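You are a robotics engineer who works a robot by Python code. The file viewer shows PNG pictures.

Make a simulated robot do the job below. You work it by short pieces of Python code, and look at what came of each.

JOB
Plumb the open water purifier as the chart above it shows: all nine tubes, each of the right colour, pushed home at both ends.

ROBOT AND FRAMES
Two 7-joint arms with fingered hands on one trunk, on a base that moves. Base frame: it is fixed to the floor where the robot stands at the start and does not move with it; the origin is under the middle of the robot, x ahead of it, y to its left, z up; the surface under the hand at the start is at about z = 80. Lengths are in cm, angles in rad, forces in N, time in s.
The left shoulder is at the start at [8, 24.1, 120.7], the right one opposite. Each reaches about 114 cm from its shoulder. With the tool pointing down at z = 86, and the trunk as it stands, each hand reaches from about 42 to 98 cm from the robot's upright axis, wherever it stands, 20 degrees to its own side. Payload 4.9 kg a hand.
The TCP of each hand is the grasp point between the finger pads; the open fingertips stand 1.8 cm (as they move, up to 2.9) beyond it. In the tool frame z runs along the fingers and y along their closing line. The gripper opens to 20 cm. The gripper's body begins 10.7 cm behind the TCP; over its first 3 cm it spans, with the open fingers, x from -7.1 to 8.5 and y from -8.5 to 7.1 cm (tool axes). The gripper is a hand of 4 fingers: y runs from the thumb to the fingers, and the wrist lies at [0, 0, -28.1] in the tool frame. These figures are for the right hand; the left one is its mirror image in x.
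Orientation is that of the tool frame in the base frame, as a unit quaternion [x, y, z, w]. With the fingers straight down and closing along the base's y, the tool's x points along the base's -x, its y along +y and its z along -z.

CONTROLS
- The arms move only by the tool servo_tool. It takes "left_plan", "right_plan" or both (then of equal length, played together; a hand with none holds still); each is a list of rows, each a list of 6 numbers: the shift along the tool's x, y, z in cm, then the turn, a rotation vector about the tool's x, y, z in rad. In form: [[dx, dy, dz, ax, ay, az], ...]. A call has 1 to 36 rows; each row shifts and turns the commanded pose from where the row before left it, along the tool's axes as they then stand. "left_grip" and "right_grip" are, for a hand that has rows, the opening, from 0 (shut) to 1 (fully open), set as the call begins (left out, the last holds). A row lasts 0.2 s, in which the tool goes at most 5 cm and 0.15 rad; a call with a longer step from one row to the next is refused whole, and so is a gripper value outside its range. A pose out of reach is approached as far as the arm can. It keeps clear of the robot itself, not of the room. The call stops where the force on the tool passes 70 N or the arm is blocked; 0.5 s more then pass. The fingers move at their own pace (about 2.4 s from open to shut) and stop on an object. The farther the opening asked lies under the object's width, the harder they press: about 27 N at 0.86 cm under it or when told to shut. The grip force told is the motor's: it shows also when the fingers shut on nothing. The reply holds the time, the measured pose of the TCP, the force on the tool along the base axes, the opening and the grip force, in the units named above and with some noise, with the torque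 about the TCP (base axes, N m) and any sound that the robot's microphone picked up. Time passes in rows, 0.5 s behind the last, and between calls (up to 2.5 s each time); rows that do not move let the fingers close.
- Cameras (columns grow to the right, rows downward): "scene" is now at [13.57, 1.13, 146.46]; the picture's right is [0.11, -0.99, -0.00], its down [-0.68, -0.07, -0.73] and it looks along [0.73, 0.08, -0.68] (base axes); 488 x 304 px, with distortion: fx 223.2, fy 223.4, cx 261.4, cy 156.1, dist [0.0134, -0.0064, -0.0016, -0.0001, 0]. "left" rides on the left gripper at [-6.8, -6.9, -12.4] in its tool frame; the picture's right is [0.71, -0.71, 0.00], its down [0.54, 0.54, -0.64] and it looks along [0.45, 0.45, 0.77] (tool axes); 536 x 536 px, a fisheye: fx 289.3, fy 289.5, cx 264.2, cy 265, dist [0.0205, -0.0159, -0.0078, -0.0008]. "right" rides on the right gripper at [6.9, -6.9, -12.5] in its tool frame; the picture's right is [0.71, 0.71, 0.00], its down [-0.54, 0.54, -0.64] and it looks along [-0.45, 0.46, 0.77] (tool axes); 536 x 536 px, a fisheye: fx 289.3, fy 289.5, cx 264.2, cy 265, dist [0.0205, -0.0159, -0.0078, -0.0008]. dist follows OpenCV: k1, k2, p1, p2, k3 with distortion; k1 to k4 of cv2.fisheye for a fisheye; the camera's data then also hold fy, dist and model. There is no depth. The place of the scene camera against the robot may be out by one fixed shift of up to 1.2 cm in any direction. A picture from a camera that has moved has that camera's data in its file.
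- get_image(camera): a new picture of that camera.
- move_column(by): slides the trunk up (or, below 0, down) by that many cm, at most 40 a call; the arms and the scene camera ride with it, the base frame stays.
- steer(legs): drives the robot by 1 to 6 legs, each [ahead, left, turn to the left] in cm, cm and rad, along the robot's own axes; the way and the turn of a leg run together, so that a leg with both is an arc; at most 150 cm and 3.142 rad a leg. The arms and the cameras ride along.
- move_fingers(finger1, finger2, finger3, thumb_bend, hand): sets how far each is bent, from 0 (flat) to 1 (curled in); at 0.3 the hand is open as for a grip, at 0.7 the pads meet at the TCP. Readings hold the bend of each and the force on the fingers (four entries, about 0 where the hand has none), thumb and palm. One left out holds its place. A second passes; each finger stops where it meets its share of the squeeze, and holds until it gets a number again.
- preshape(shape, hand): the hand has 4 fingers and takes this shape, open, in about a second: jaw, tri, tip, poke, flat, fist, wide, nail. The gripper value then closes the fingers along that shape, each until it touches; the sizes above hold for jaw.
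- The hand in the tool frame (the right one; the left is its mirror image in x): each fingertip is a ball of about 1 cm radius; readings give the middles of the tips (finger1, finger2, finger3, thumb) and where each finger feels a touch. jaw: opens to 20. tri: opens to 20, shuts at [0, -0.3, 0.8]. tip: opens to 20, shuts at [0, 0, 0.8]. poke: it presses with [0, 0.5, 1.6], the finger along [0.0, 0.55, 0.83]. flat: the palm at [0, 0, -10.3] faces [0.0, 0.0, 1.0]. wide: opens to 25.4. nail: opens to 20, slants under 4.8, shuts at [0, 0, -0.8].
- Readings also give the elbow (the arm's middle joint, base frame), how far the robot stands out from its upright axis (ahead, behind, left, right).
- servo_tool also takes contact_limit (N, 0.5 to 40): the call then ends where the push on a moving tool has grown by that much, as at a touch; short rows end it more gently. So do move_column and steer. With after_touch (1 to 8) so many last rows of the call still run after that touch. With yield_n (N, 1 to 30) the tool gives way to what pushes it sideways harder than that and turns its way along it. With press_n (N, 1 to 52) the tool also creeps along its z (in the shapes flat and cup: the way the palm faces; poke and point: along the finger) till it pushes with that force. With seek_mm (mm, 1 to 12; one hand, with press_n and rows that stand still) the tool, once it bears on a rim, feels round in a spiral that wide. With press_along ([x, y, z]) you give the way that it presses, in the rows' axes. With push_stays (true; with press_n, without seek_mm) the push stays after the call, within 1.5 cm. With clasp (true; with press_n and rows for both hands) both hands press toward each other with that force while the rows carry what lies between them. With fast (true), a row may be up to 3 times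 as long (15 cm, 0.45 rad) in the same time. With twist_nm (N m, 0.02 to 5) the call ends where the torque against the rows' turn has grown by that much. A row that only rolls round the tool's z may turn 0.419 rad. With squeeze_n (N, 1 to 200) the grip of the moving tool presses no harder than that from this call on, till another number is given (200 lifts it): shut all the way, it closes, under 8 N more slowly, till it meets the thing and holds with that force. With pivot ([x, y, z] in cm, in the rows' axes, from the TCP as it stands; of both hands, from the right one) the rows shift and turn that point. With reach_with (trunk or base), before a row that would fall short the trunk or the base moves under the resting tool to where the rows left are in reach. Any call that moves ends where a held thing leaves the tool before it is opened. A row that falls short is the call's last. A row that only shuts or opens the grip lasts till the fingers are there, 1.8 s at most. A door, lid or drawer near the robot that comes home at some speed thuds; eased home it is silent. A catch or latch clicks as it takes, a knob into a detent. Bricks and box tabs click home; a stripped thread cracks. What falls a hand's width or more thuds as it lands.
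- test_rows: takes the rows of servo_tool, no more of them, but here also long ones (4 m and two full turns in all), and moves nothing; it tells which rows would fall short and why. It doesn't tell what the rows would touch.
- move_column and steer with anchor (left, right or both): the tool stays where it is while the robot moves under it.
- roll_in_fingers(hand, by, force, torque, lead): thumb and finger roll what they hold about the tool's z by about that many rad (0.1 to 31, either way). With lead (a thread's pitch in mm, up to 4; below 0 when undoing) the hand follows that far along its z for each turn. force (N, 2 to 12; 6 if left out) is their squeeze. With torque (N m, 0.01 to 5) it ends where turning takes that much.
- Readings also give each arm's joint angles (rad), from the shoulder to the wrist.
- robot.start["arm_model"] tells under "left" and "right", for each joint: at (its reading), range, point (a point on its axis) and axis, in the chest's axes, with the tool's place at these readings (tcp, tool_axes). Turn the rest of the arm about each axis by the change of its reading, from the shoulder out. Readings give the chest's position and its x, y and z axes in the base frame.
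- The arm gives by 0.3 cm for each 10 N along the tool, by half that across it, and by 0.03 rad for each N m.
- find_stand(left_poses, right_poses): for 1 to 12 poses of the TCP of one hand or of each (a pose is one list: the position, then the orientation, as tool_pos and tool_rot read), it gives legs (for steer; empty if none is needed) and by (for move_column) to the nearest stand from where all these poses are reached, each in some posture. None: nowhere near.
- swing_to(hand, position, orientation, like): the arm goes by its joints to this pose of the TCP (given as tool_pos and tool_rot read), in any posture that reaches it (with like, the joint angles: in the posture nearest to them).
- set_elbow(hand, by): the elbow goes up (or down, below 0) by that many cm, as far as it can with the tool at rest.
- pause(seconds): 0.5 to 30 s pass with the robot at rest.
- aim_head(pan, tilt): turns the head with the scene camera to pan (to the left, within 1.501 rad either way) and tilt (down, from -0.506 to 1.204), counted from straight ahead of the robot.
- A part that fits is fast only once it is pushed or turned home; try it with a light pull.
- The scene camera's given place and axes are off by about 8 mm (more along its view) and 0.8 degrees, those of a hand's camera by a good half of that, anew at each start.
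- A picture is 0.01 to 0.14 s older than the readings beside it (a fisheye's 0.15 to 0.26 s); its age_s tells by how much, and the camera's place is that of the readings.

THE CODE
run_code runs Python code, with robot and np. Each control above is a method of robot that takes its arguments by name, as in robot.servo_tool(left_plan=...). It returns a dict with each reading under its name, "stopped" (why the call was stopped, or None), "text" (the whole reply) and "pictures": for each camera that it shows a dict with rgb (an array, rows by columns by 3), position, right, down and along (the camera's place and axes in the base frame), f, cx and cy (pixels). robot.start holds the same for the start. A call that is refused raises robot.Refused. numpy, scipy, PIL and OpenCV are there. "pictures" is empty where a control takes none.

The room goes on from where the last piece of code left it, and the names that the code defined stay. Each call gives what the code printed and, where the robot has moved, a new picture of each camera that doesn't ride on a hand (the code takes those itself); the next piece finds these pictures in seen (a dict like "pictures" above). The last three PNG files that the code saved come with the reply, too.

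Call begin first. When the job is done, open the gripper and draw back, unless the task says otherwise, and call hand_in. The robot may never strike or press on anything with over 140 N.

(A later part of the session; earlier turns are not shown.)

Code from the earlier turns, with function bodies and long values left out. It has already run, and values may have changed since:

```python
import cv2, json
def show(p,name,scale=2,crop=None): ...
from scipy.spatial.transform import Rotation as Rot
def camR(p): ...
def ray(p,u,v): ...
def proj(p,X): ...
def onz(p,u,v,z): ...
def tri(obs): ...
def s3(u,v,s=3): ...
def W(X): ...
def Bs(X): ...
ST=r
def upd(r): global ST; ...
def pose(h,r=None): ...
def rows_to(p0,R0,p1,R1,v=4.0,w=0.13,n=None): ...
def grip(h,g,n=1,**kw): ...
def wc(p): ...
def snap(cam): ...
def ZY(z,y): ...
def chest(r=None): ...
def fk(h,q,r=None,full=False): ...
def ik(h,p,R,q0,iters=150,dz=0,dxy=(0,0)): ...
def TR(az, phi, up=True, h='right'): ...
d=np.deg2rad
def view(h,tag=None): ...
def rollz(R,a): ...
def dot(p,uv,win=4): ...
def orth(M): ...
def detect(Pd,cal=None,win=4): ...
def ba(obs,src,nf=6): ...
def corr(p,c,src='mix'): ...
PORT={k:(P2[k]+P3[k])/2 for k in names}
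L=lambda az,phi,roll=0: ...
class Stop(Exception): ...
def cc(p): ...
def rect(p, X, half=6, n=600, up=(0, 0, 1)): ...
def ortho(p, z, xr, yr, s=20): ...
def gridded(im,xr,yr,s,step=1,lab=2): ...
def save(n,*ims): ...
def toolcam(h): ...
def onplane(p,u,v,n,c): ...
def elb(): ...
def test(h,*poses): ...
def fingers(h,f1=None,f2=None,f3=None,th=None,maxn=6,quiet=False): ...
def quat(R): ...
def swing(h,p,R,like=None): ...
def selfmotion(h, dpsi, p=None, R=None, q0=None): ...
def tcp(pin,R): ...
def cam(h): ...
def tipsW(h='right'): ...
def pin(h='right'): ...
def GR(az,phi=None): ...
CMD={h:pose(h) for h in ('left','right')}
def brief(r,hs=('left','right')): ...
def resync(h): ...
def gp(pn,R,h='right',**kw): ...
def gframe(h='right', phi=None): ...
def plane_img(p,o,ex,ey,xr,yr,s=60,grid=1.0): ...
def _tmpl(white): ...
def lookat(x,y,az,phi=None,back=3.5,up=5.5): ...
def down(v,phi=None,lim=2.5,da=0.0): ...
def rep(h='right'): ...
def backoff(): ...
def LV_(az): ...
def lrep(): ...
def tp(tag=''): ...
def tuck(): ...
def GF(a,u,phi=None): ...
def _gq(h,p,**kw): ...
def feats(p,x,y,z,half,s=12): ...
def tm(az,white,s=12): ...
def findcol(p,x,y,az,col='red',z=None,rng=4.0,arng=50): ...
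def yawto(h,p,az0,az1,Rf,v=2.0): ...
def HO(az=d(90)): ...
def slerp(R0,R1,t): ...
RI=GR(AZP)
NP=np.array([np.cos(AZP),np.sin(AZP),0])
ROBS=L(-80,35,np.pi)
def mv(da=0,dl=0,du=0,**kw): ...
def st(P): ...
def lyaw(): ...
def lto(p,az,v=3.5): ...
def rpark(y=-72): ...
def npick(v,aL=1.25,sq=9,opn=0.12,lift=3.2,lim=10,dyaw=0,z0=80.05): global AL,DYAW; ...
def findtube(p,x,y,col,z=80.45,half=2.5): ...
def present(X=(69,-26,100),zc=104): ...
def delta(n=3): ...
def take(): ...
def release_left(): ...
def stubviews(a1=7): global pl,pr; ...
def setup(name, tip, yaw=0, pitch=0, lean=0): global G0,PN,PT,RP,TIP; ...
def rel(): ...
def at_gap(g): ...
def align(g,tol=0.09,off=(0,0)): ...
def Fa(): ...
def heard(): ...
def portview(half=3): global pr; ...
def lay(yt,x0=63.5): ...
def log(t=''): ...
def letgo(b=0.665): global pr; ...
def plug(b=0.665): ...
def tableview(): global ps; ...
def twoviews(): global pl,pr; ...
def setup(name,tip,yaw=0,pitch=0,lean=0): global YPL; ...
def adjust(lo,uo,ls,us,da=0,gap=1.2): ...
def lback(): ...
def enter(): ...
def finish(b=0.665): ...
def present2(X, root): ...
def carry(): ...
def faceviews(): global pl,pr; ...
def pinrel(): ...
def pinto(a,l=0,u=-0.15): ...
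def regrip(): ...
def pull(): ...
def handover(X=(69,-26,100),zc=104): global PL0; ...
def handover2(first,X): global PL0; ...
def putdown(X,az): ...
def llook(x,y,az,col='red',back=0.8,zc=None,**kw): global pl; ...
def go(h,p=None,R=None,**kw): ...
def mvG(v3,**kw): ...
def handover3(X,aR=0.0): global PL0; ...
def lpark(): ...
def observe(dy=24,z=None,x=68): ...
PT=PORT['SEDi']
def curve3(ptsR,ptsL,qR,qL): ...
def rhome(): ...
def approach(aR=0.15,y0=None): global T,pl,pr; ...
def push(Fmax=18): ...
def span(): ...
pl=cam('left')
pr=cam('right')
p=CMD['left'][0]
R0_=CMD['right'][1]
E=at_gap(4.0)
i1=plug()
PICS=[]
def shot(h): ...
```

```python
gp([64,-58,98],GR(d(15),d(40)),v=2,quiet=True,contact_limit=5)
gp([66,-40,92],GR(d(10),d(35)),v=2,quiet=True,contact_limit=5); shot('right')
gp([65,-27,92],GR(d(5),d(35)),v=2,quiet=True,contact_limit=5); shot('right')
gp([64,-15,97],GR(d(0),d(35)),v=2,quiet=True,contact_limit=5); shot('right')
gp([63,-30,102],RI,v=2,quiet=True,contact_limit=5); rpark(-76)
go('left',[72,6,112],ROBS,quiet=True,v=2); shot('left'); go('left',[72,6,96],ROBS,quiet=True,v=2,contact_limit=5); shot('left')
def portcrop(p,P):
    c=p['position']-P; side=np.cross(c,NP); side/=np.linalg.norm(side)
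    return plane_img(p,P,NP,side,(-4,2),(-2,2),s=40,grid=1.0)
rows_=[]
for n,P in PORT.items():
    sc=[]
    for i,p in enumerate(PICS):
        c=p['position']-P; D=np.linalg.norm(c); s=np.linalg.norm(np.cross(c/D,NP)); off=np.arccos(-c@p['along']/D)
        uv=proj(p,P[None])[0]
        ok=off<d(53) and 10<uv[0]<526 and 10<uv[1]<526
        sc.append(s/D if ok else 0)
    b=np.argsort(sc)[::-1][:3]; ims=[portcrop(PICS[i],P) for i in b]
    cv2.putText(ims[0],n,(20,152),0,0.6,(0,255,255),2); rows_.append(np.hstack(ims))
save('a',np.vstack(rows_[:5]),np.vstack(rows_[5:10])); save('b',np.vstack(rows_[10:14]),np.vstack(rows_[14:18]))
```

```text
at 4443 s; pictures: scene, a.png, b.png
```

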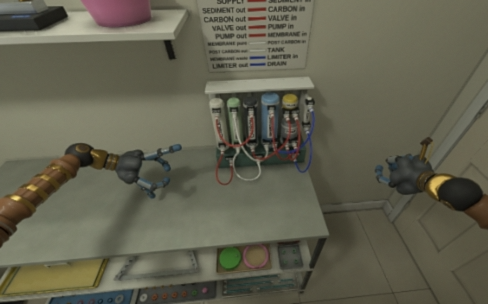

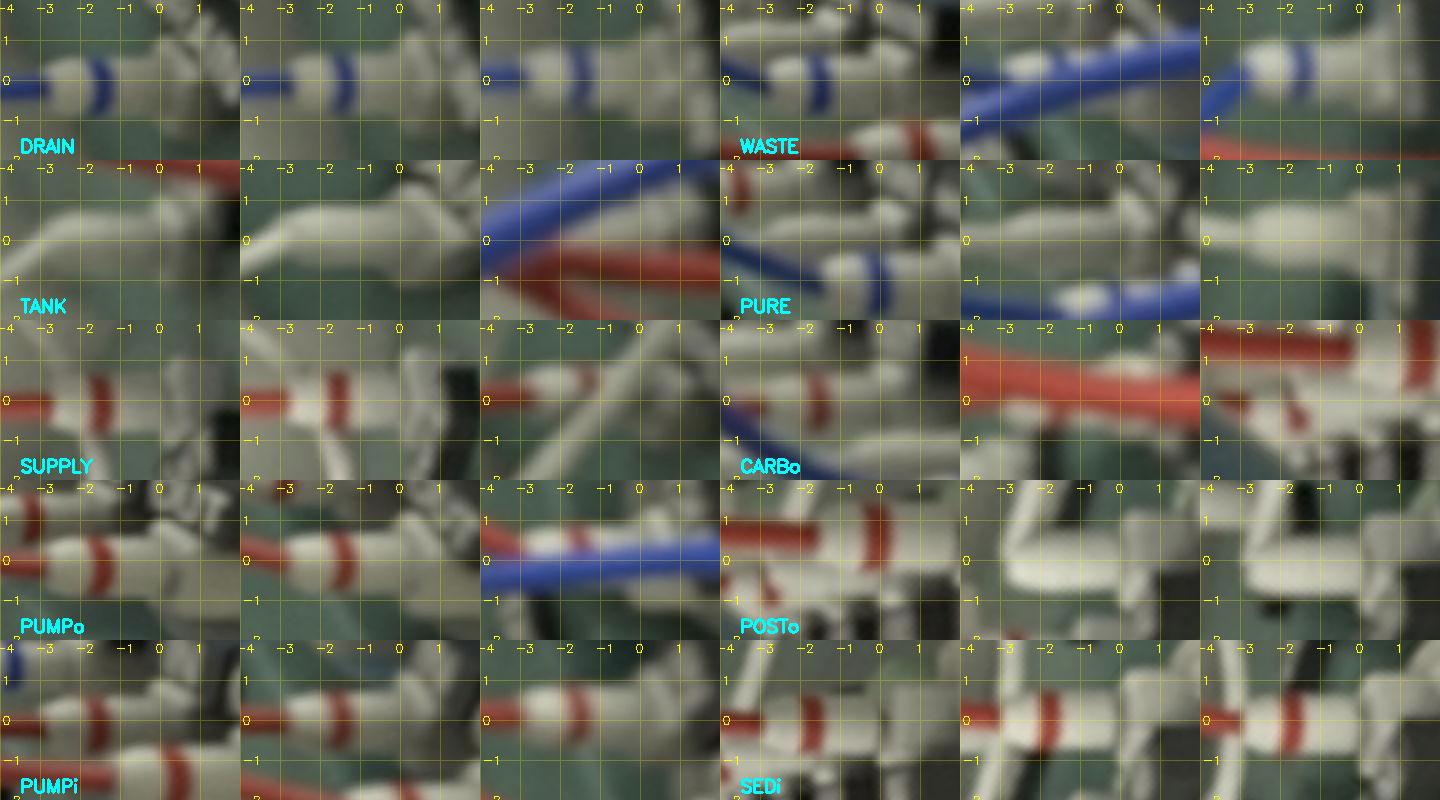

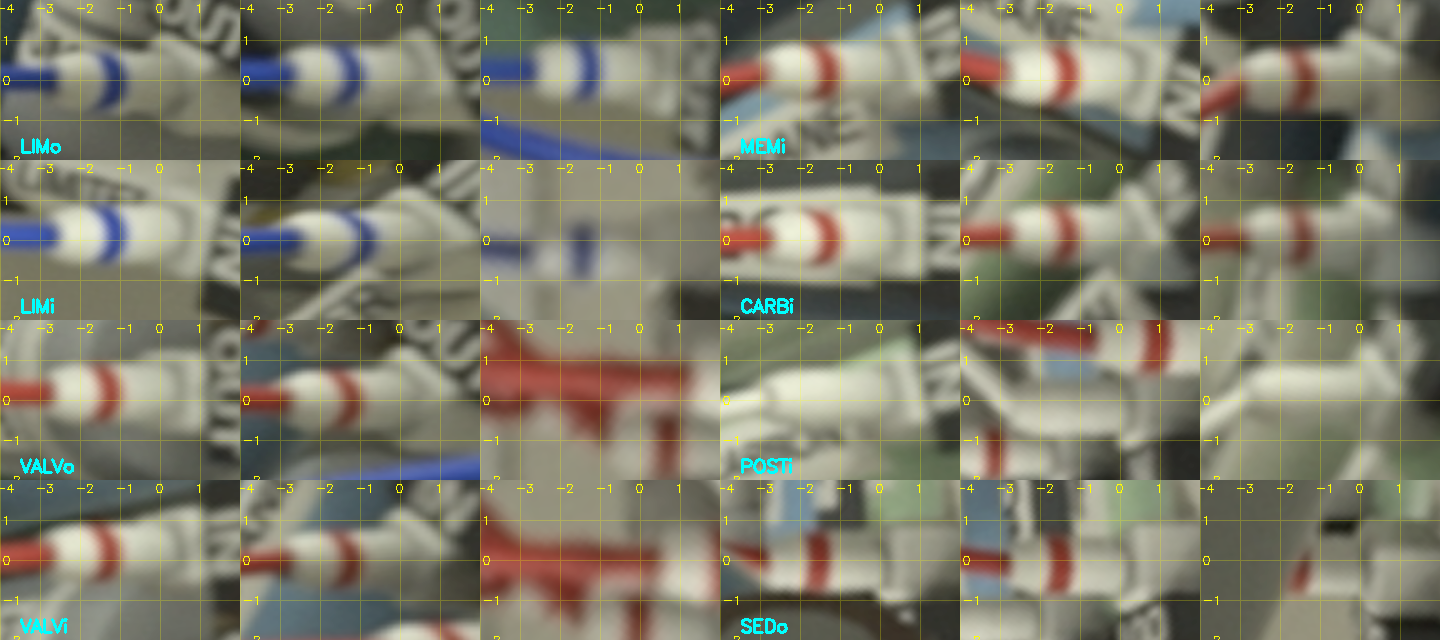

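```python
def sideview(n,off=(-7,12.5,3.5),k=5):
    P=PORT[n]; go('left',P+np.array(off),ROBS,quiet=True,v=1.2,contact_limit=4); go('left',P+np.array(off),ROBS,quiet=True)
    ims=[]
    for i in range(k):
        p=cam('left'); c=p['position']-P; side=np.cross(c,NP); side/=np.linalg.norm(side)
        ims.append(plane_img(p,P,NP,side,(-3.5,2),(-1.6,1.6),s=120,grid=0.5).astype(float))
    print(n,c); return np.mean(ims,0).astype(np.uint8)
A_=sideview('SEDi'); go('left',[76,5,106],ROBS,quiet=True,v=1.5,contact_limit=4); B_=sideview('SEDo')
save('a',np.vstack([A_,B_]))
```

```text
SEDi [-2.46 29.09  5.05]
SEDo [-2.6  29.09  4.93]
at 4466 s; pictures: scene, a.png
```

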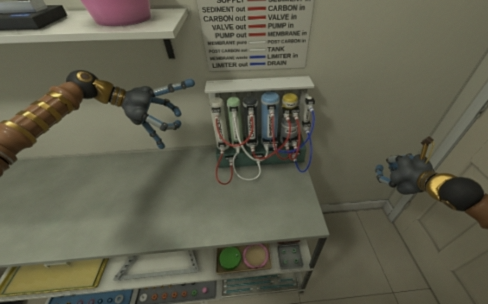

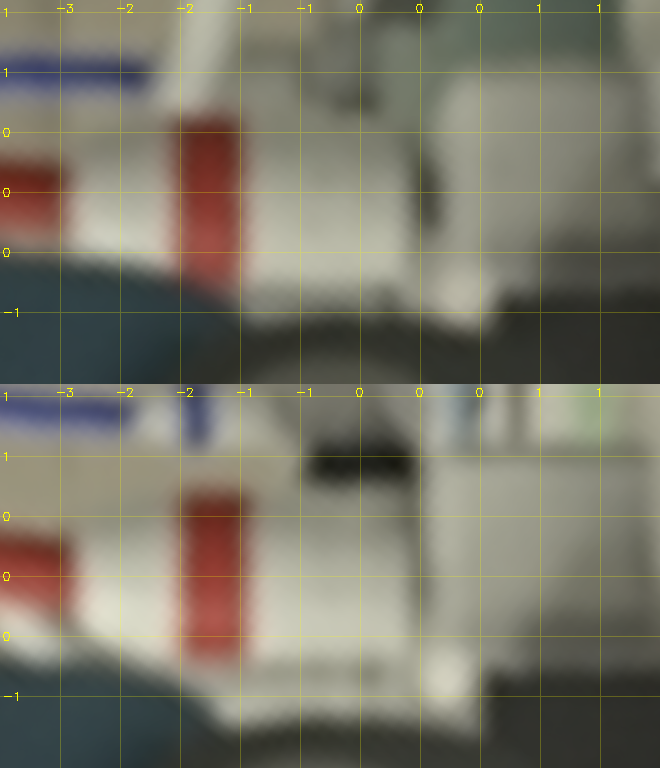

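```python
go('left',[72,12,112],ROBS,quiet=True,v=2); go('left',[66,34,104],ROBS,quiet=True)
gp([64,-40,106],RI,quiet=True); gp([64,-15,103],RI,quiet=True,contact_limit=5)
for lean in (40,50,58):
    setup('SEDi',[3.4,0,0],0,0,lean)
    Pn=PT-2.2*NP; print(lean,Pn-9*RP[:,2])
    test('right',(tcp([68,-5,101],slerp(RI,RP,0.6)),slerp(RI,RP,0.6)),(tcp(Pn-9*RP[:,2],RP),RP),(tcp(Pn+1.8*NP,RP),RP))
ps=snap('scene'); pl=cam('left'); pr=cam('right'); save('a',cv2.resize(pl['rgb'],(720,720)),cv2.resize(pr['rgb'],(720,720)))
```

```text
Traceback (most recent call last):
  File "code207", line 2, in <module>
    go('left',[72,12,112],ROBS,quiet=True,v=2); go('left',[66,34,104],ROBS,quiet=True)
                                                ~~^^^^^^^^^^^^^^^^^^^^^^^^^^^^^^^^^^^^
  File "code108", line 6, in go
    return _go3(h,p,R,**kw)
  File "code52", line 7, in go
    if 'every row is in reach' not in t: raise Stop('test: '+t.split('\n')[0])
                                         ^^^^^^^^^^^^^^^^^^^^^^^^^^^^^^^^^^^^^
Stop: test: left hand would fall short: row 5, 6, 7 (row 5: joint 7 at its end (1 is at the shoulder); short by 2.9 cm and 0.0 rad; another posture of the arm reaches the last pose; with reach_with the robot looks for a place from which the rows are in reach)
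at 4473 s; pictures: scene
```

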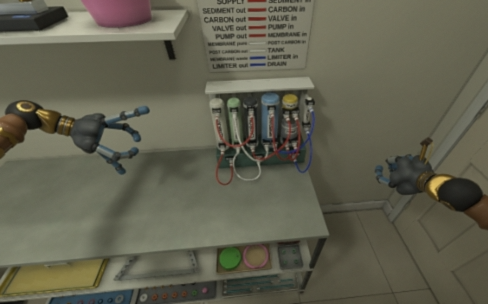

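```python
lback(); lto([60,42,118],d(135))
gp([64,-40,108],RI,quiet=True); gp([64,-15,105],RI,quiet=True,contact_limit=5)
for lean in (40,50,58):
    setup('SEDi',[3.4,0,0],0,0,lean)
    Pn=PT-2.2*NP; print(lean,Pn-9*RP[:,2])
    test('right',(tcp([68,-5,101],slerp(RI,RP,0.6)),slerp(RI,RP,0.6)),(tcp(Pn-9*RP[:,2],RP),RP),(tcp(Pn+1.8*NP,RP),RP))
```

```text
40 [80.1  -9.65 99.72]
every row is in reach
right fingertips at the last pose, as now bent (base frame): [[87.4, 12.4, 95.1], [82.4, 18.1, 100.4], [86.4, 15.3, 92.6], [82.1, 13.5, 95.3]]
50 [80.08 -8.73 98.8 ]
right hand would fall short: row 6 (row 6: the arm is stretched; short by 5.1 cm and 0.0 rad; the last pose is in reach with the trunk moved by -5.0 cm; with reach_with the robot looks for a place from which the rows are in reach)
right fingertips at the last pose, as now bent (base frame): [[87.3, 12.7, 95.4], [82.0, 19.1, 99.4], [86.4, 15.1, 92.3], [82.0, 13.7, 95.1]]
58 [80.07 -8.12 97.96]
right hand would fall short: row 5, 6, 7 (row 5: the arm is stretched; short by 1.8 cm and 0.052 rad; the last pose is in reach with the trunk moved by -15.0 cm; with reach_with the robot looks for a place from which the rows are in reach)
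right fingertips at the last pose, as now bent (base frame): [[87.2, 12.9, 95.5], [81.8, 19.8, 98.4], [86.5, 14.9, 92.1], [81.9, 13.9, 94.9]]
at 4516 s; pictures: scene
```

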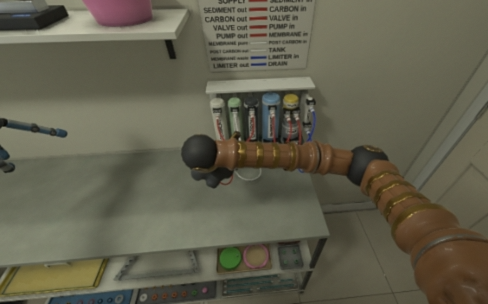

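```python
gp([65,-12,116],RI,quiet=True,contact_limit=5)
r=upd(robot.move_column(by=-14)); print(r['stopped'],r['chest position']); resync('left'); resync('right')
fingers('right',0.655,None,0.655,None,quiet=True)
setup('SEDi',[3.4,0,0],0,0,48); Pn=PT-2.2*NP
gp([68,-5,101],slerp(RI,RP,0.6),v=1.5,w=0.1,quiet=True,contact_limit=5); gp(Pn-10*RP[:,2]+[-1,1,-1],RP,v=1.2,w=0.1,quiet=True,contact_limit=4)
gp(Pn-4*RP[:,2],RP,v=0.8,contact_limit=4); pinto(*((Pn-4*RP[:,2]-PT)@G0)); elb()
pr=cam('right'); save('a',cv2.resize(pr['rgb'],(720,720)),cv2.resize(plane_img(pr,PT,G0[:,0],G0[:,1],(-5,2),(-3.5,3.5),s=90),(720,720)))
```

```text
None [6.73, -24.51, 123.69]
R pin=[ 83.06 -12.11  96.21] z=[ 0.57 -0.61 -0.55] F=[-0.16 -0.16 -1.6 ] ff=[0.1, 0.1, 0.0, 0.0] el=[ 47. -30. 124.]  
elbows [ 17.9   40.53 134.69] [ 46.83 -29.88 123.89] q [1.381, 1.815, -1.672, 1.48, 1.822, -1.491, -2.285] [-0.368, 1.613, -2.035, 0.857, 1.031, -1.712, -2.18]
at 4540 s; pictures: scene, a.png
```

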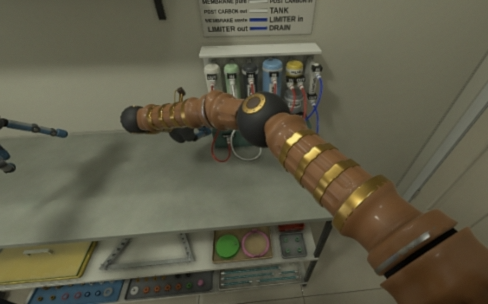

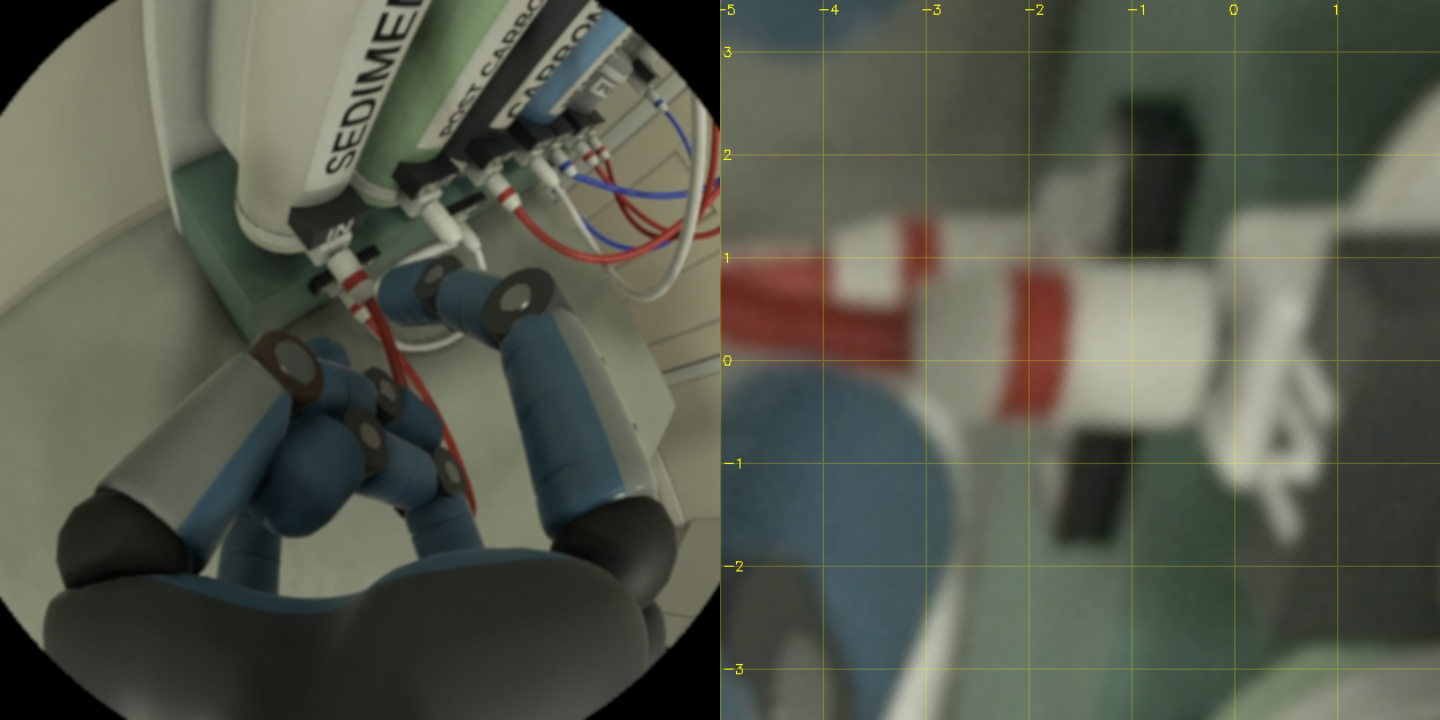

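```python
gp(Pn+0.1*G0[:,1]-0.12*G0[:,2],RP,v=0.5,contact_limit=4,quiet=True); pinto(-2.25,0.1,-0.12)
go('right',squeeze_n=38,quiet=True); fingers('right',0.8,None,0.8,None,quiet=True); print(pinrel(),delta(2),ST['right_finger forces'][:3],heard())
sn=False
for i in range(10):
    F=Fa(); mvG([0.15,0,0.02 if F>3 else 0],v=0.1); print(np.round(pinrel(),2),'F %.1f'%Fa(),heard())
    if heard(): sn=True; break
    if Fa()>17 or pinrel()[0]>-0.6: break
```

```text
[-2.07  0.05 -0.33] (array([-0.16,  0.15]), np.float64(2.8499999999999996)) [8.9, 0.0, 8.0] []
[-2.04  0.08 -0.34] F -1.3 []
[-2.01  0.09 -0.16] F 0.7 []
[-2.01  0.09 -0.16] F 1.1 []
[-1.78  0.14 -0.11] F 3.5 []
[-1.79  0.06 -0.25] F 4.6 []
[-1.59  0.07 -0.07] F 7.6 []
[-1.5   0.14  0.02] F 9.6 []
[-1.45  0.14  0.06] F 9.0 []
[-1.28  0.25  0.08] F 11.1 []
[-1.2   0.22 -0.02] F 12.4 []
at 4553 s; pictures: scene
```

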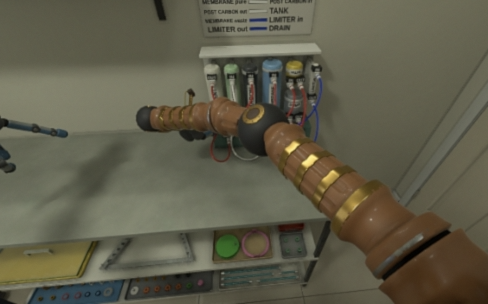

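```python
pr=cam('right'); i0=plane_img(pr,PT,G0[:,0],G0[:,1],(-4,2),(-2.5,2.5),s=110)
for i in range(8):
    mvG([0.15,0,0.015],v=0.1); print(np.round(pinrel(),2),'F %.1f'%Fa(),ST['right_fingertips'][0],heard())
    if heard(): sn=True; break
    if Fa()>18 or pinrel()[0]>-0.5: break
pr=cam('right'); save('a',i0,plane_img(pr,PT,G0[:,0],G0[:,1],(-4,2),(-2.5,2.5),s=110)); print(delta(2))
```

```text
[-1.06  0.25  0.17] F 13.2 [1.36, 0.79, 0.27] []
[-0.84  0.17  0.1 ] F 14.6 [1.49, 0.77, 0.3] []
[-0.72  0.14  0.08] F 14.5 [1.5, 0.85, 0.33] []
[-0.6   0.15  0.13] F 13.8 [1.5, 0.85, 0.33] []
[-0.37  0.19  0.25] F 12.1 [1.5, 0.85, 0.33] []
(array([-0.04, -0.08]), np.float64(2.8600000000000003))
at 4559 s; pictures: scene, a.png
```

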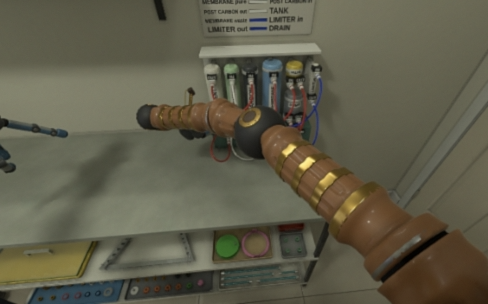

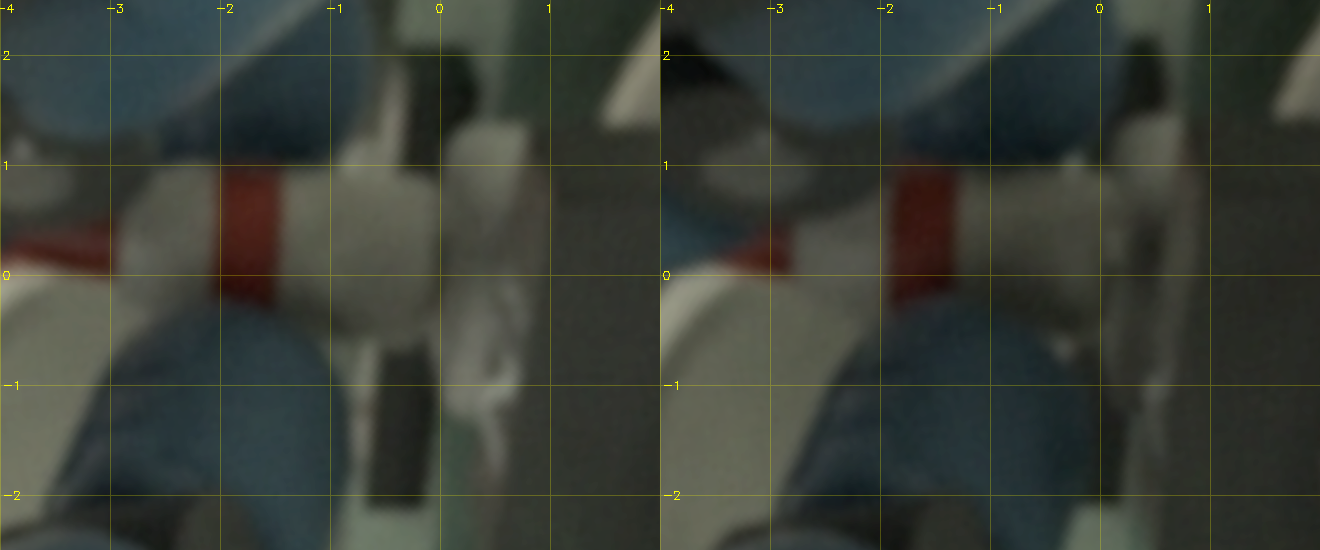

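```python
def gapview():
    global pr
    pr=cam('right'); return plane_img(pr,PT,G0[:,0],G0[:,1],(-3.2,1.3),(-1.8,1.8),s=110,grid=0.5)
regrip(); g0=gapview()
for i in range(14):
    F=Fa(); mvG([0.15,0,0.02 if F>3 else 0],v=0.1)
    if heard(): print('HEARD',heard()); break
    if Fa()>17 or pinrel()[0]>-0.7: break
print('pushed',np.round(pinrel(),2),'F %.1f'%Fa())
for i in range(12):
    mvG([-0.2,0,-0.03],v=0.2)
    if Fa()<1.5: break
g1=gapview()
for i in range(10):
    mvG([-0.15,0,-0.02],v=0.1); print(np.round(pinrel(),2),'F %.1f'%Fa(),heard())
    if Fa()<-10 or heard() or pinrel()[0]<-2.7: break
g2=gapview()
for i in range(8):
    mvG([0.15,0,0.02],v=0.15)
    if Fa()>-1: break
save('a',g0,g1,g2)
```

```text
regrip [-2.07  0.11 -0.14] (array([0.08, 0.08]), np.float64(2.8200000000000003))
pushed [-0.69  0.07  0.09] F 14.1
[-1.42  0.03 -0.17] F 0.2 []
[-1.44  0.04 -0.07] F -0.2 []
[-1.42 -0.01 -0.19] F -2.1 []
[-1.55 -0.04 -0.22] F -4.4 []
[-1.64 -0.03 -0.21] F -6.6 []
[-1.76  0.   -0.31] F -7.8 []
[-1.86  0.01 -0.31] F -8.2 []
[-2.01  0.02 -0.2 ] F -9.2 []
[-2.18  0.06 -0.32] F -9.2 []
[-2.8   0.02 -0.37] F -2.9 []
at 4593 s; pictures: scene, a.png
```

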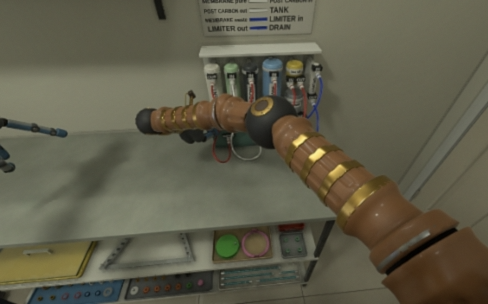

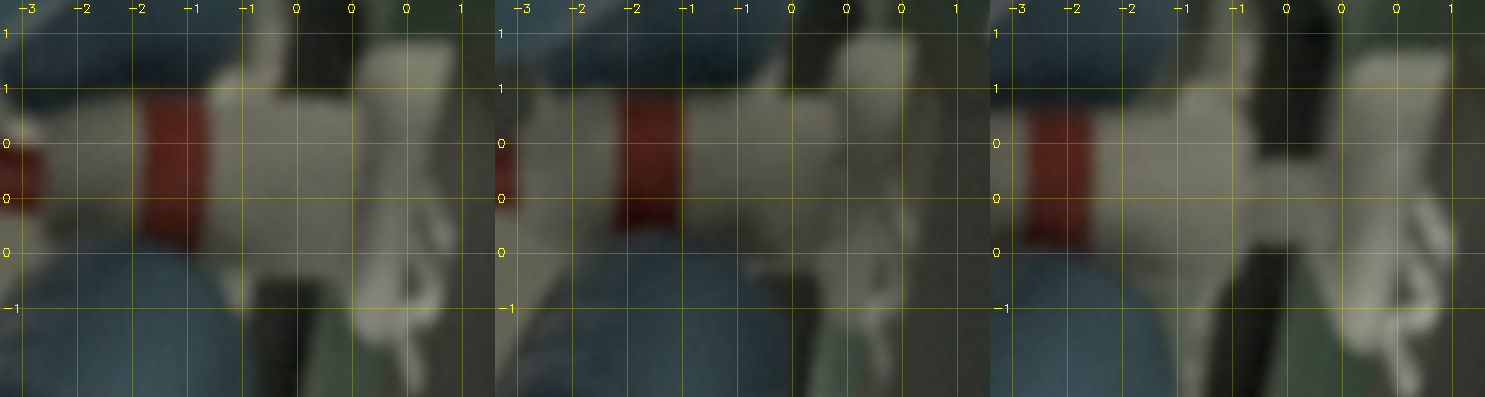

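```python
print(pinrel(),delta(2)); sn=False
for i in range(18):
    F=Fa(); mvG([0.15,0,0.025 if F>3 else 0],v=0.1); print(np.round(pinrel(),2),'F %.1f'%Fa(),heard())
    if heard(): sn=True; break
    if Fa()>17 or pinrel()[0]>-0.6: break
save('a',gapview())
```

```text
[-2.65 -0.03 -0.29] (array([-0.02,  0.1 ]), np.float64(2.84))
[-2.41  0.07 -0.11] F 1.5 []
[-2.37  0.02 -0.25] F 2.4 []
[-2.22 -0.1  -0.22] F 3.1 []
[-2.03  0.08 -0.17] F 3.9 []
[-2.14  0.15 -0.09] F 5.5 []
[-1.79  0.08 -0.02] F 7.1 []
[-1.76  0.06 -0.01] F 8.4 []
[-1.7   0.06  0.02] F 9.2 []
[-1.48  0.01  0.05] F 9.9 []
[-1.52  0.21 -0.  ] F 10.5 []
[-1.3   0.11 -0.09] F 9.5 []
[-1.1   0.19 -0.  ] F 9.4 []
[-1.01  0.08  0.14] F 11.1 []
[-0.85  0.17  0.1 ] F 14.0 []
[-0.65  0.27  0.11] F 13.9 []
[-0.53  0.14  0.13] F 13.5 []
at 4605 s; pictures: scene, a.png
```

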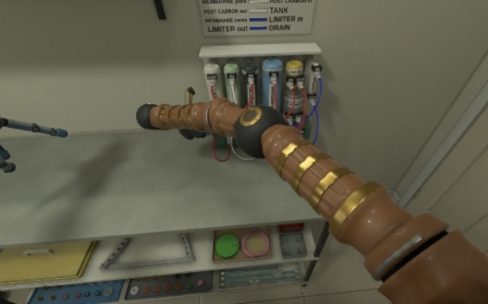

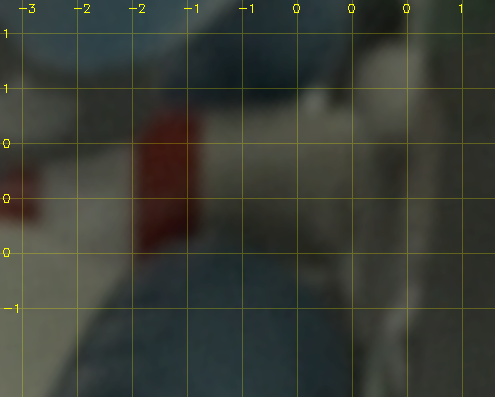

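```python
regrip(); g0=gapview(); p_home=pinrel(); print('home',p_home)
for i in range(22):
    mvG([-0.15,0,-0.015 if Fa()<-3 else 0],v=0.1); print(np.round(pinrel(),2),'F %.1f'%Fa(),heard())
    if Fa()<-14 or pinrel()[0]<p_home[0]-2.1: break
print(delta(2)); save('a',g0,plane_img(cam('right'),PT,G0[:,0],G0[:,1],(-5,1.3),(-1.8,1.8),s=110,grid=0.5))
```

```text
regrip [-2.01 -0.1  -0.11] (array([-0.05,  0.02]), np.float64(2.8099999999999996))
home [-2.01 -0.09 -0.1 ]
[-2.06 -0.07 -0.14] F -3.0 []
[-2.24 -0.05 -0.1 ] F -3.6 []
[-2.29 -0.05 -0.19] F -6.3 []
[-2.29 -0.09 -0.16] F -6.7 []
[-2.82  0.1  -0.02] F -2.6 []
[-2.94  0.02 -0.13] F -3.4 []
[-2.96 -0.03 -0.15] F -4.9 []
[-3.15  0.07 -0.29] F -4.9 []
[-3.29  0.11 -0.14] F -5.8 []
[-3.55  0.01 -0.14] F -7.3 []
[-3.53 -0.   -0.2 ] F -7.4 []
[-3.56 -0.11 -0.41] F -9.0 []
[-3.76 -0.11 -0.3 ] F -9.0 []
[-3.94 -0.2  -0.29] F -10.2 []
[-4.09 -0.15 -0.37] F -9.4 []
[-4.2  -0.17 -0.51] F -10.4 []
(array([ 1.18, -0.29]), np.float64(2.2))
at 4630 s; pictures: scene, a.png
```

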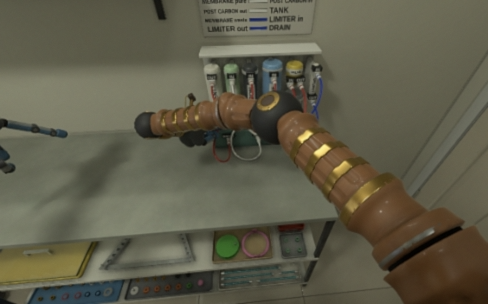

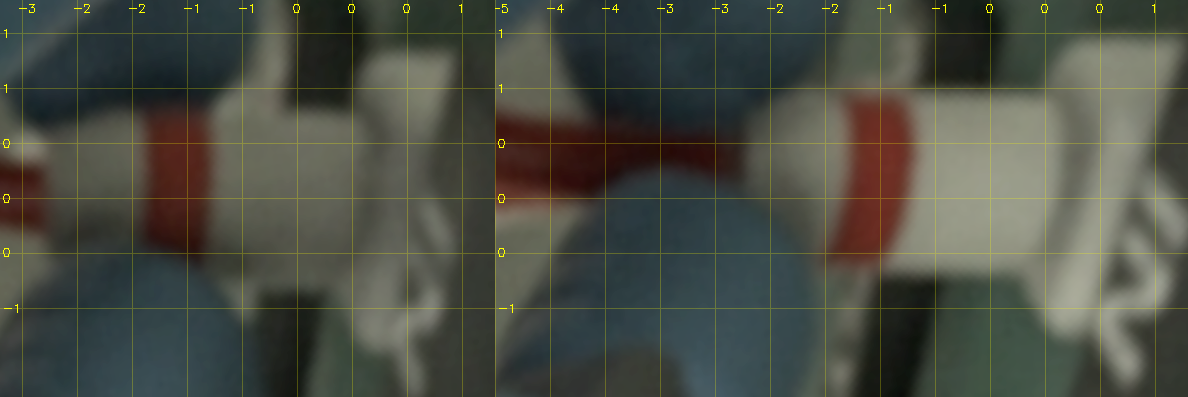

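```python
_upd0=upd; SOUNDS=[]
def upd(r):
    for l in r['text'].split('\n'):
        if 'heard' in l: SOUNDS.append((r['t'],l)); print('   SOUND',r['t'],l)
    return _upd0(r)
for i in range(10):
    mvG([0.2,0,0.03],v=0.2)
    if Fa()>-1.5: break
fingers('right',0.66,None,0.66,None,quiet=True); pinto(-1.25,0,-0.12); fingers('right',0.8,None,0.8,None,quiet=True); print(pinrel(),delta(2),ST['right_finger forces'][:3]); g0=gapview()
p_home=pinrel()
for i in range(12):
    mvG([-0.12,0,-0.02 if Fa()<-3 else 0],v=0.1); print(np.round(pinrel(),2),'F %.1f'%Fa())
    if Fa()<-13 or pinrel()[0]<-2.3: break
save('a',g0,gapview()); print(delta(2))
```

```text
[-1.21  0.03 -0.19] (array([-0.1 , -0.03]), np.float64(2.76)) [9.0, 0.1, 8.8]
[-1.25  0.04 -0.18] F -3.5
[-1.31  0.03 -0.21] F -3.9
[-1.35 -0.03 -0.26] F -7.2
[-1.41 -0.04 -0.3 ] F -7.0
[-1.5  -0.12 -0.4 ] F -8.5
[-1.61 -0.06 -0.42] F -7.6
[-1.65 -0.06 -0.43] F -8.9
[-2.14 -0.13 -0.21] F 0.8
[-2.25 -0.14 -0.24] F -0.1
[-2.35 -0.13 -0.26] F 0.1
(array([-0.  ,  0.02]), np.float64(2.8099999999999996))
at 4654 s; pictures: scene, a.png
```

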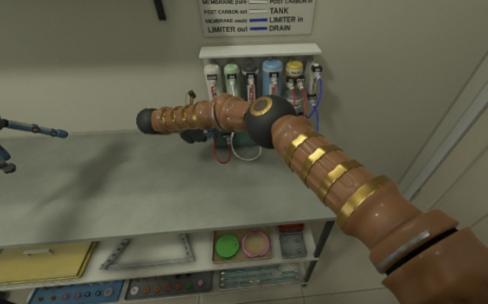

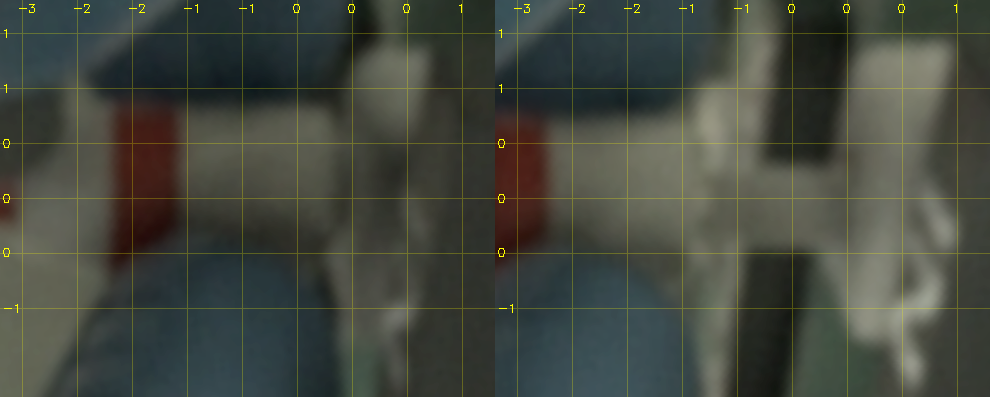

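```python
for i in range(7):
    mvG([-0.2,0,0],v=0.15); print(np.round(pinrel(),2),'F %.1f'%Fa())
pr=cam('right'); g0=plane_img(pr,PT,G0[:,0],G0[:,1],(-4.5,1.3),(-1.8,1.8),s=110,grid=0.5); print(delta(2))
save('a',g0)
```

```text
[-2.51 -0.06 -0.34] F 0.4
[-2.72 -0.01 -0.28] F 0.1
[-3.04 -0.09 -0.25] F -0.2
[-3.2  -0.13 -0.19] F -0.2
[-3.4   0.06 -0.3 ] F 0.1
[-3.68 -0.04 -0.16] F 0.5
[-3.75 -0.18 -0.11] F -0.3
(array([ 0.  , -0.09]), np.float64(2.8499999999999996))
at 4664 s; pictures: scene, a.png
```

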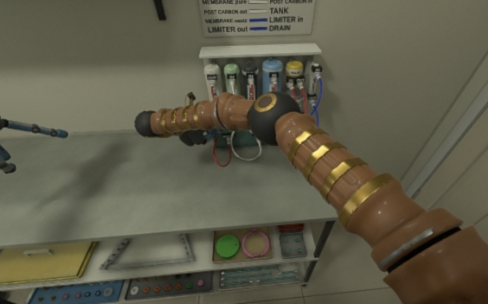

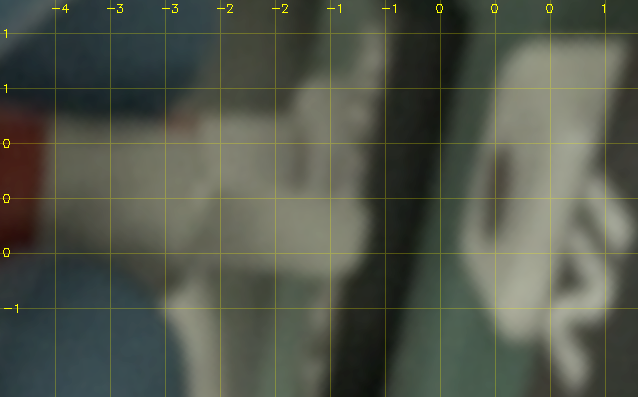

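```python
RO2=ROBS@Rot.from_rotvec([0,0,-d(22)]).as_matrix(); print(RO2[:,0],ROBS[:,0], (LV_(d(110)).T@LV_(d(90)))[0])
for s_ in (-22,22):
    Rt=ROBS@Rot.from_rotvec([0,0,d(s_)]).as_matrix(); test('left',([72,25,102],slerp(CMD['left'][1],Rt,0.6)),([80,16,96],Rt))
```

```text
[ 0.46 -0.46  0.76] [ 0.1  -0.56  0.82] [ 0.94 -0.34  0.  ]
every row is in reach
left fingertips at the last pose, as now bent (base frame): [[62.1, 45.2, 85.8], [68.4, 38.8, 97.4], [78.9, 36.8, 107.9], [72.7, 42.6, 95.6]]
left hand would fall short: row 6, 7 (row 6: joint 7 at its end (1 is at the shoulder); short by 3.0 cm and 0.122 rad; another posture of the arm reaches the last pose; with reach_with the robot looks for a place from which the rows are in reach)
left fingertips at the last pose, as now bent (base frame): [[71.6, 50.3, 85.9], [67.8, 39.9, 95.6], [69.2, 31.6, 107.9], [73.3, 41.4, 97.5]]
at 4664 s; pictures: scene
```

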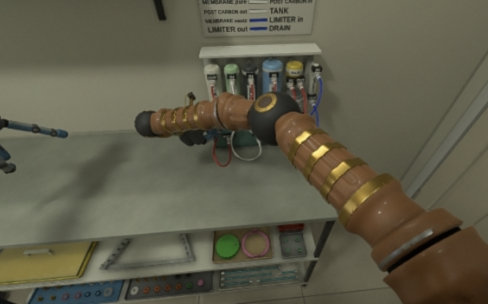

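```python
go('left',[72,27,102],slerp(CMD['left'][1],RO2,0.6),quiet=True,v=2,contact_limit=5); go('left',[81,14,95],RO2,quiet=True,v=1.5,contact_limit=5)
setup('SEDi',[2.65,0,0],0,0,48)
save('a',twoviews()); save('b',cv2.resize(pl['rgb'],(720,720)),cv2.resize(rect(pl,PT-1.5*NP,4,500)['rgb'],(720,720))); print(pinrel())
```

```text
rel [1.09 0.16 0.09] camL [-3.34 30.13 34.39] camR [-4.2  -6.77 14.94]
[-3.74 -0.16 -0.11]
at 4684 s; pictures: scene, a.png, b.png
```

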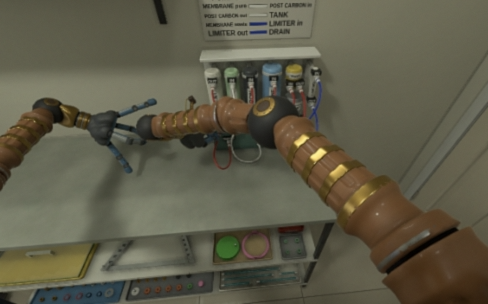

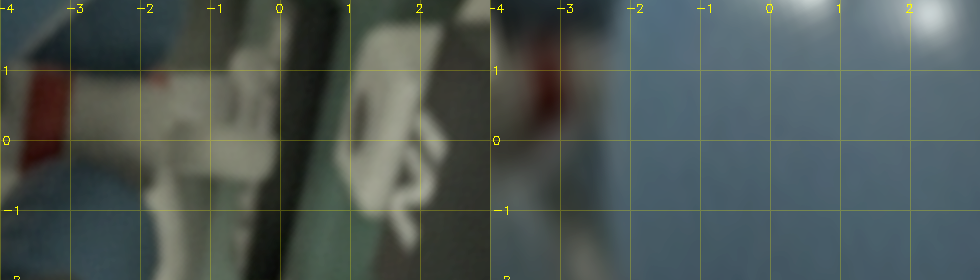

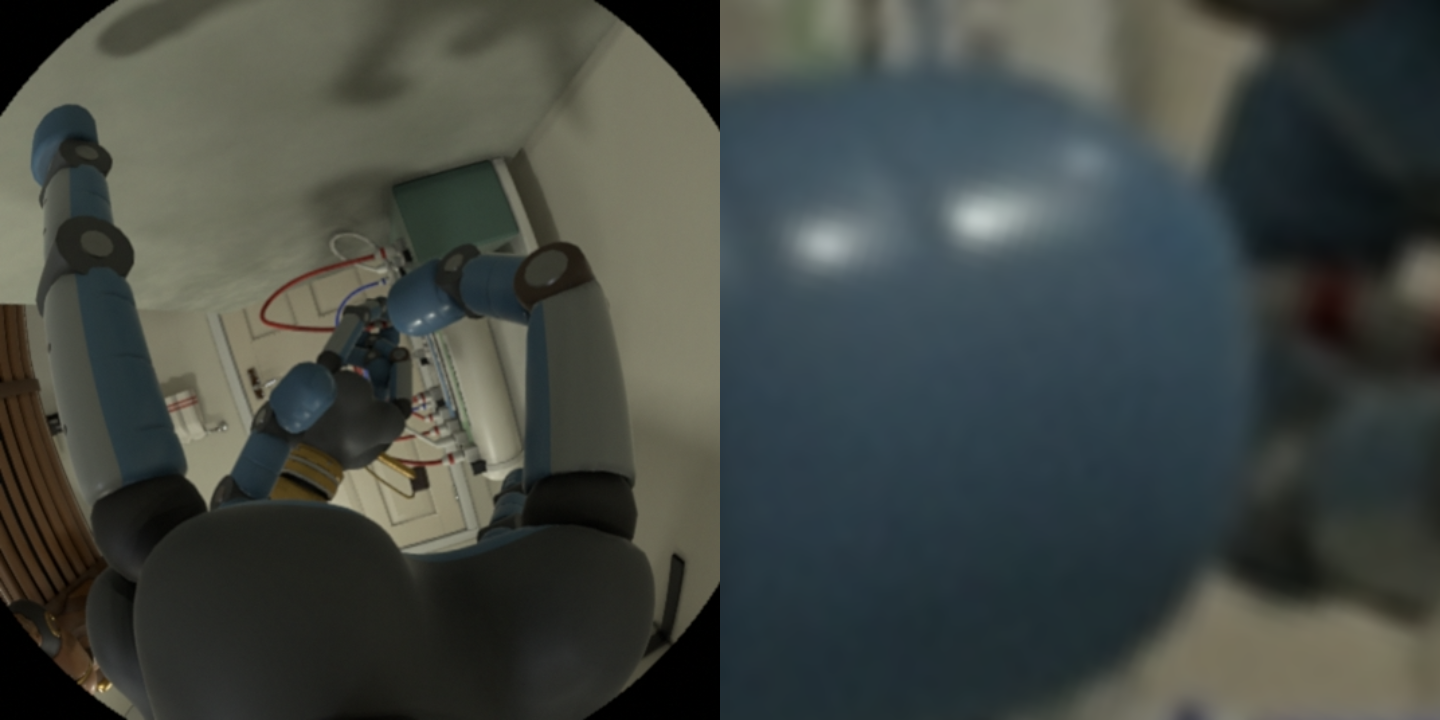

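```python
grip('left',0.6,4)
save('a',twoviews()); save('b',cv2.resize(pl['rgb'],(720,720)),cv2.resize(rect(pl,PT-1.5*NP,4,500)['rgb'],(720,720))); print(pinrel())
```

```text
rel [1.09 0.16 0.09] camL [-3.34 30.12 34.4 ] camR [-4.19 -6.76 14.94]
[-3.74 -0.16 -0.11]
at 4689 s; pictures: scene, a.png, b.png
```

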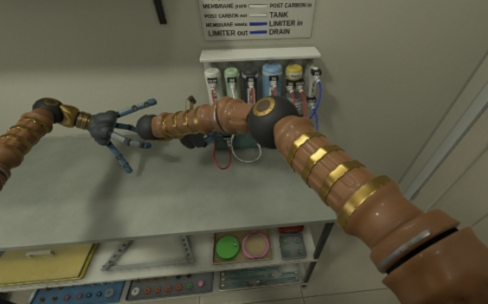

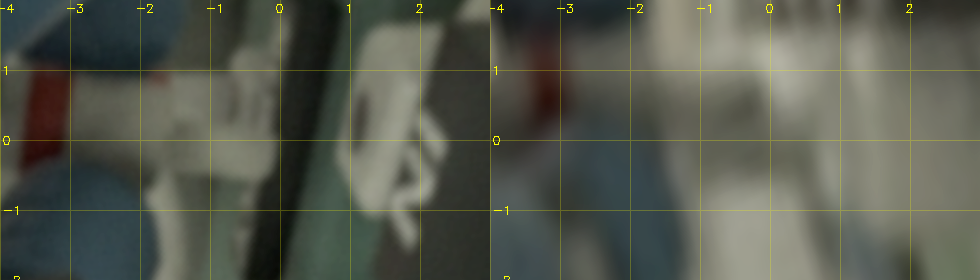

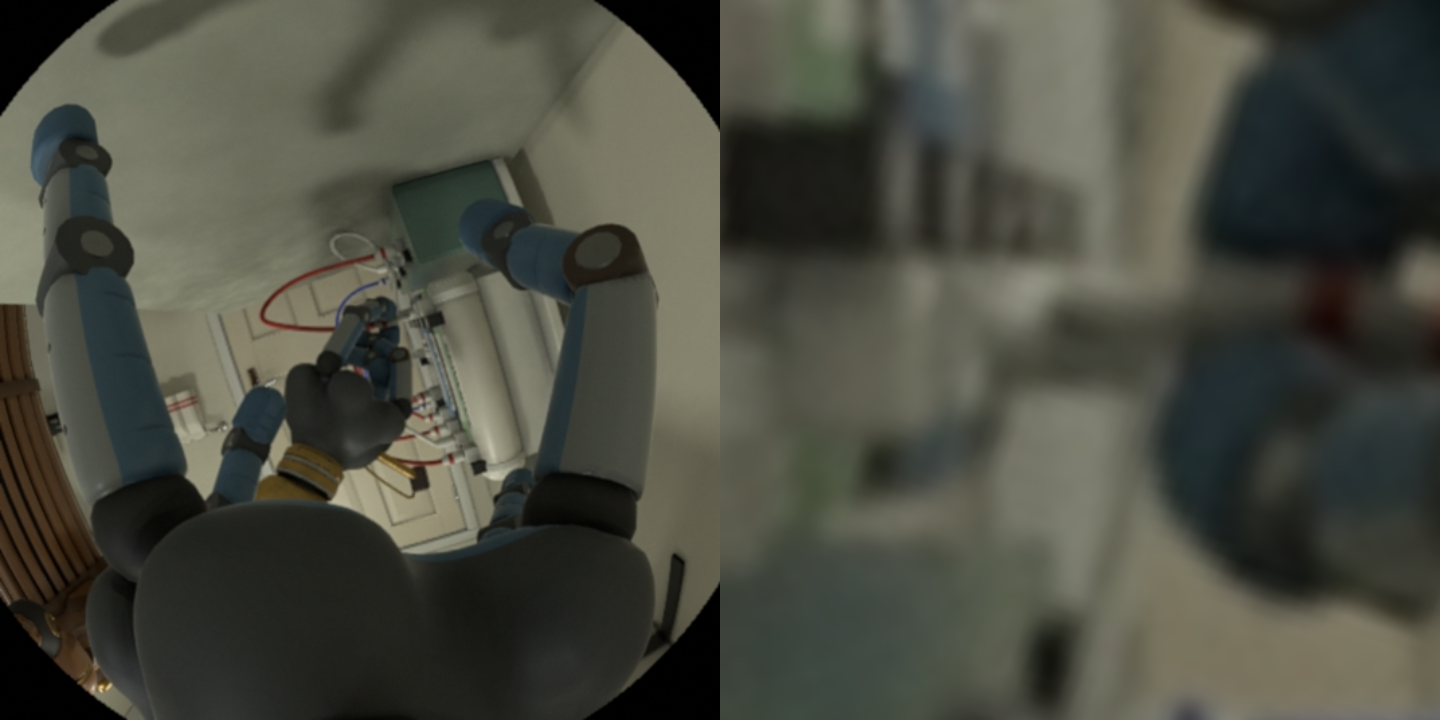

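```python
go('left',[81,12,103],RO2,quiet=True,v=1.5,contact_limit=5)
save('a',twoviews()); i1=cv2.resize(rect(pl,PT-1.5*NP,4,500)['rgb'],(720,720)); c=pl['position']-PT; sd=np.cross(c,NP); sd/=np.linalg.norm(sd); print('side',sd@G0)
save('b',i1,cv2.resize(plane_img(pl,PT,NP,-sd,(-5,2),(-3.5,3.5),s=100,grid=1),(720,720)))
```

```text
rel [1.09 0.16 0.09] camL [-3.67 23.06 38.  ] camR [-4.19 -6.76 14.94]
side [-0.    0.86 -0.52]
at 4699 s; pictures: scene, a.png, b.png
```

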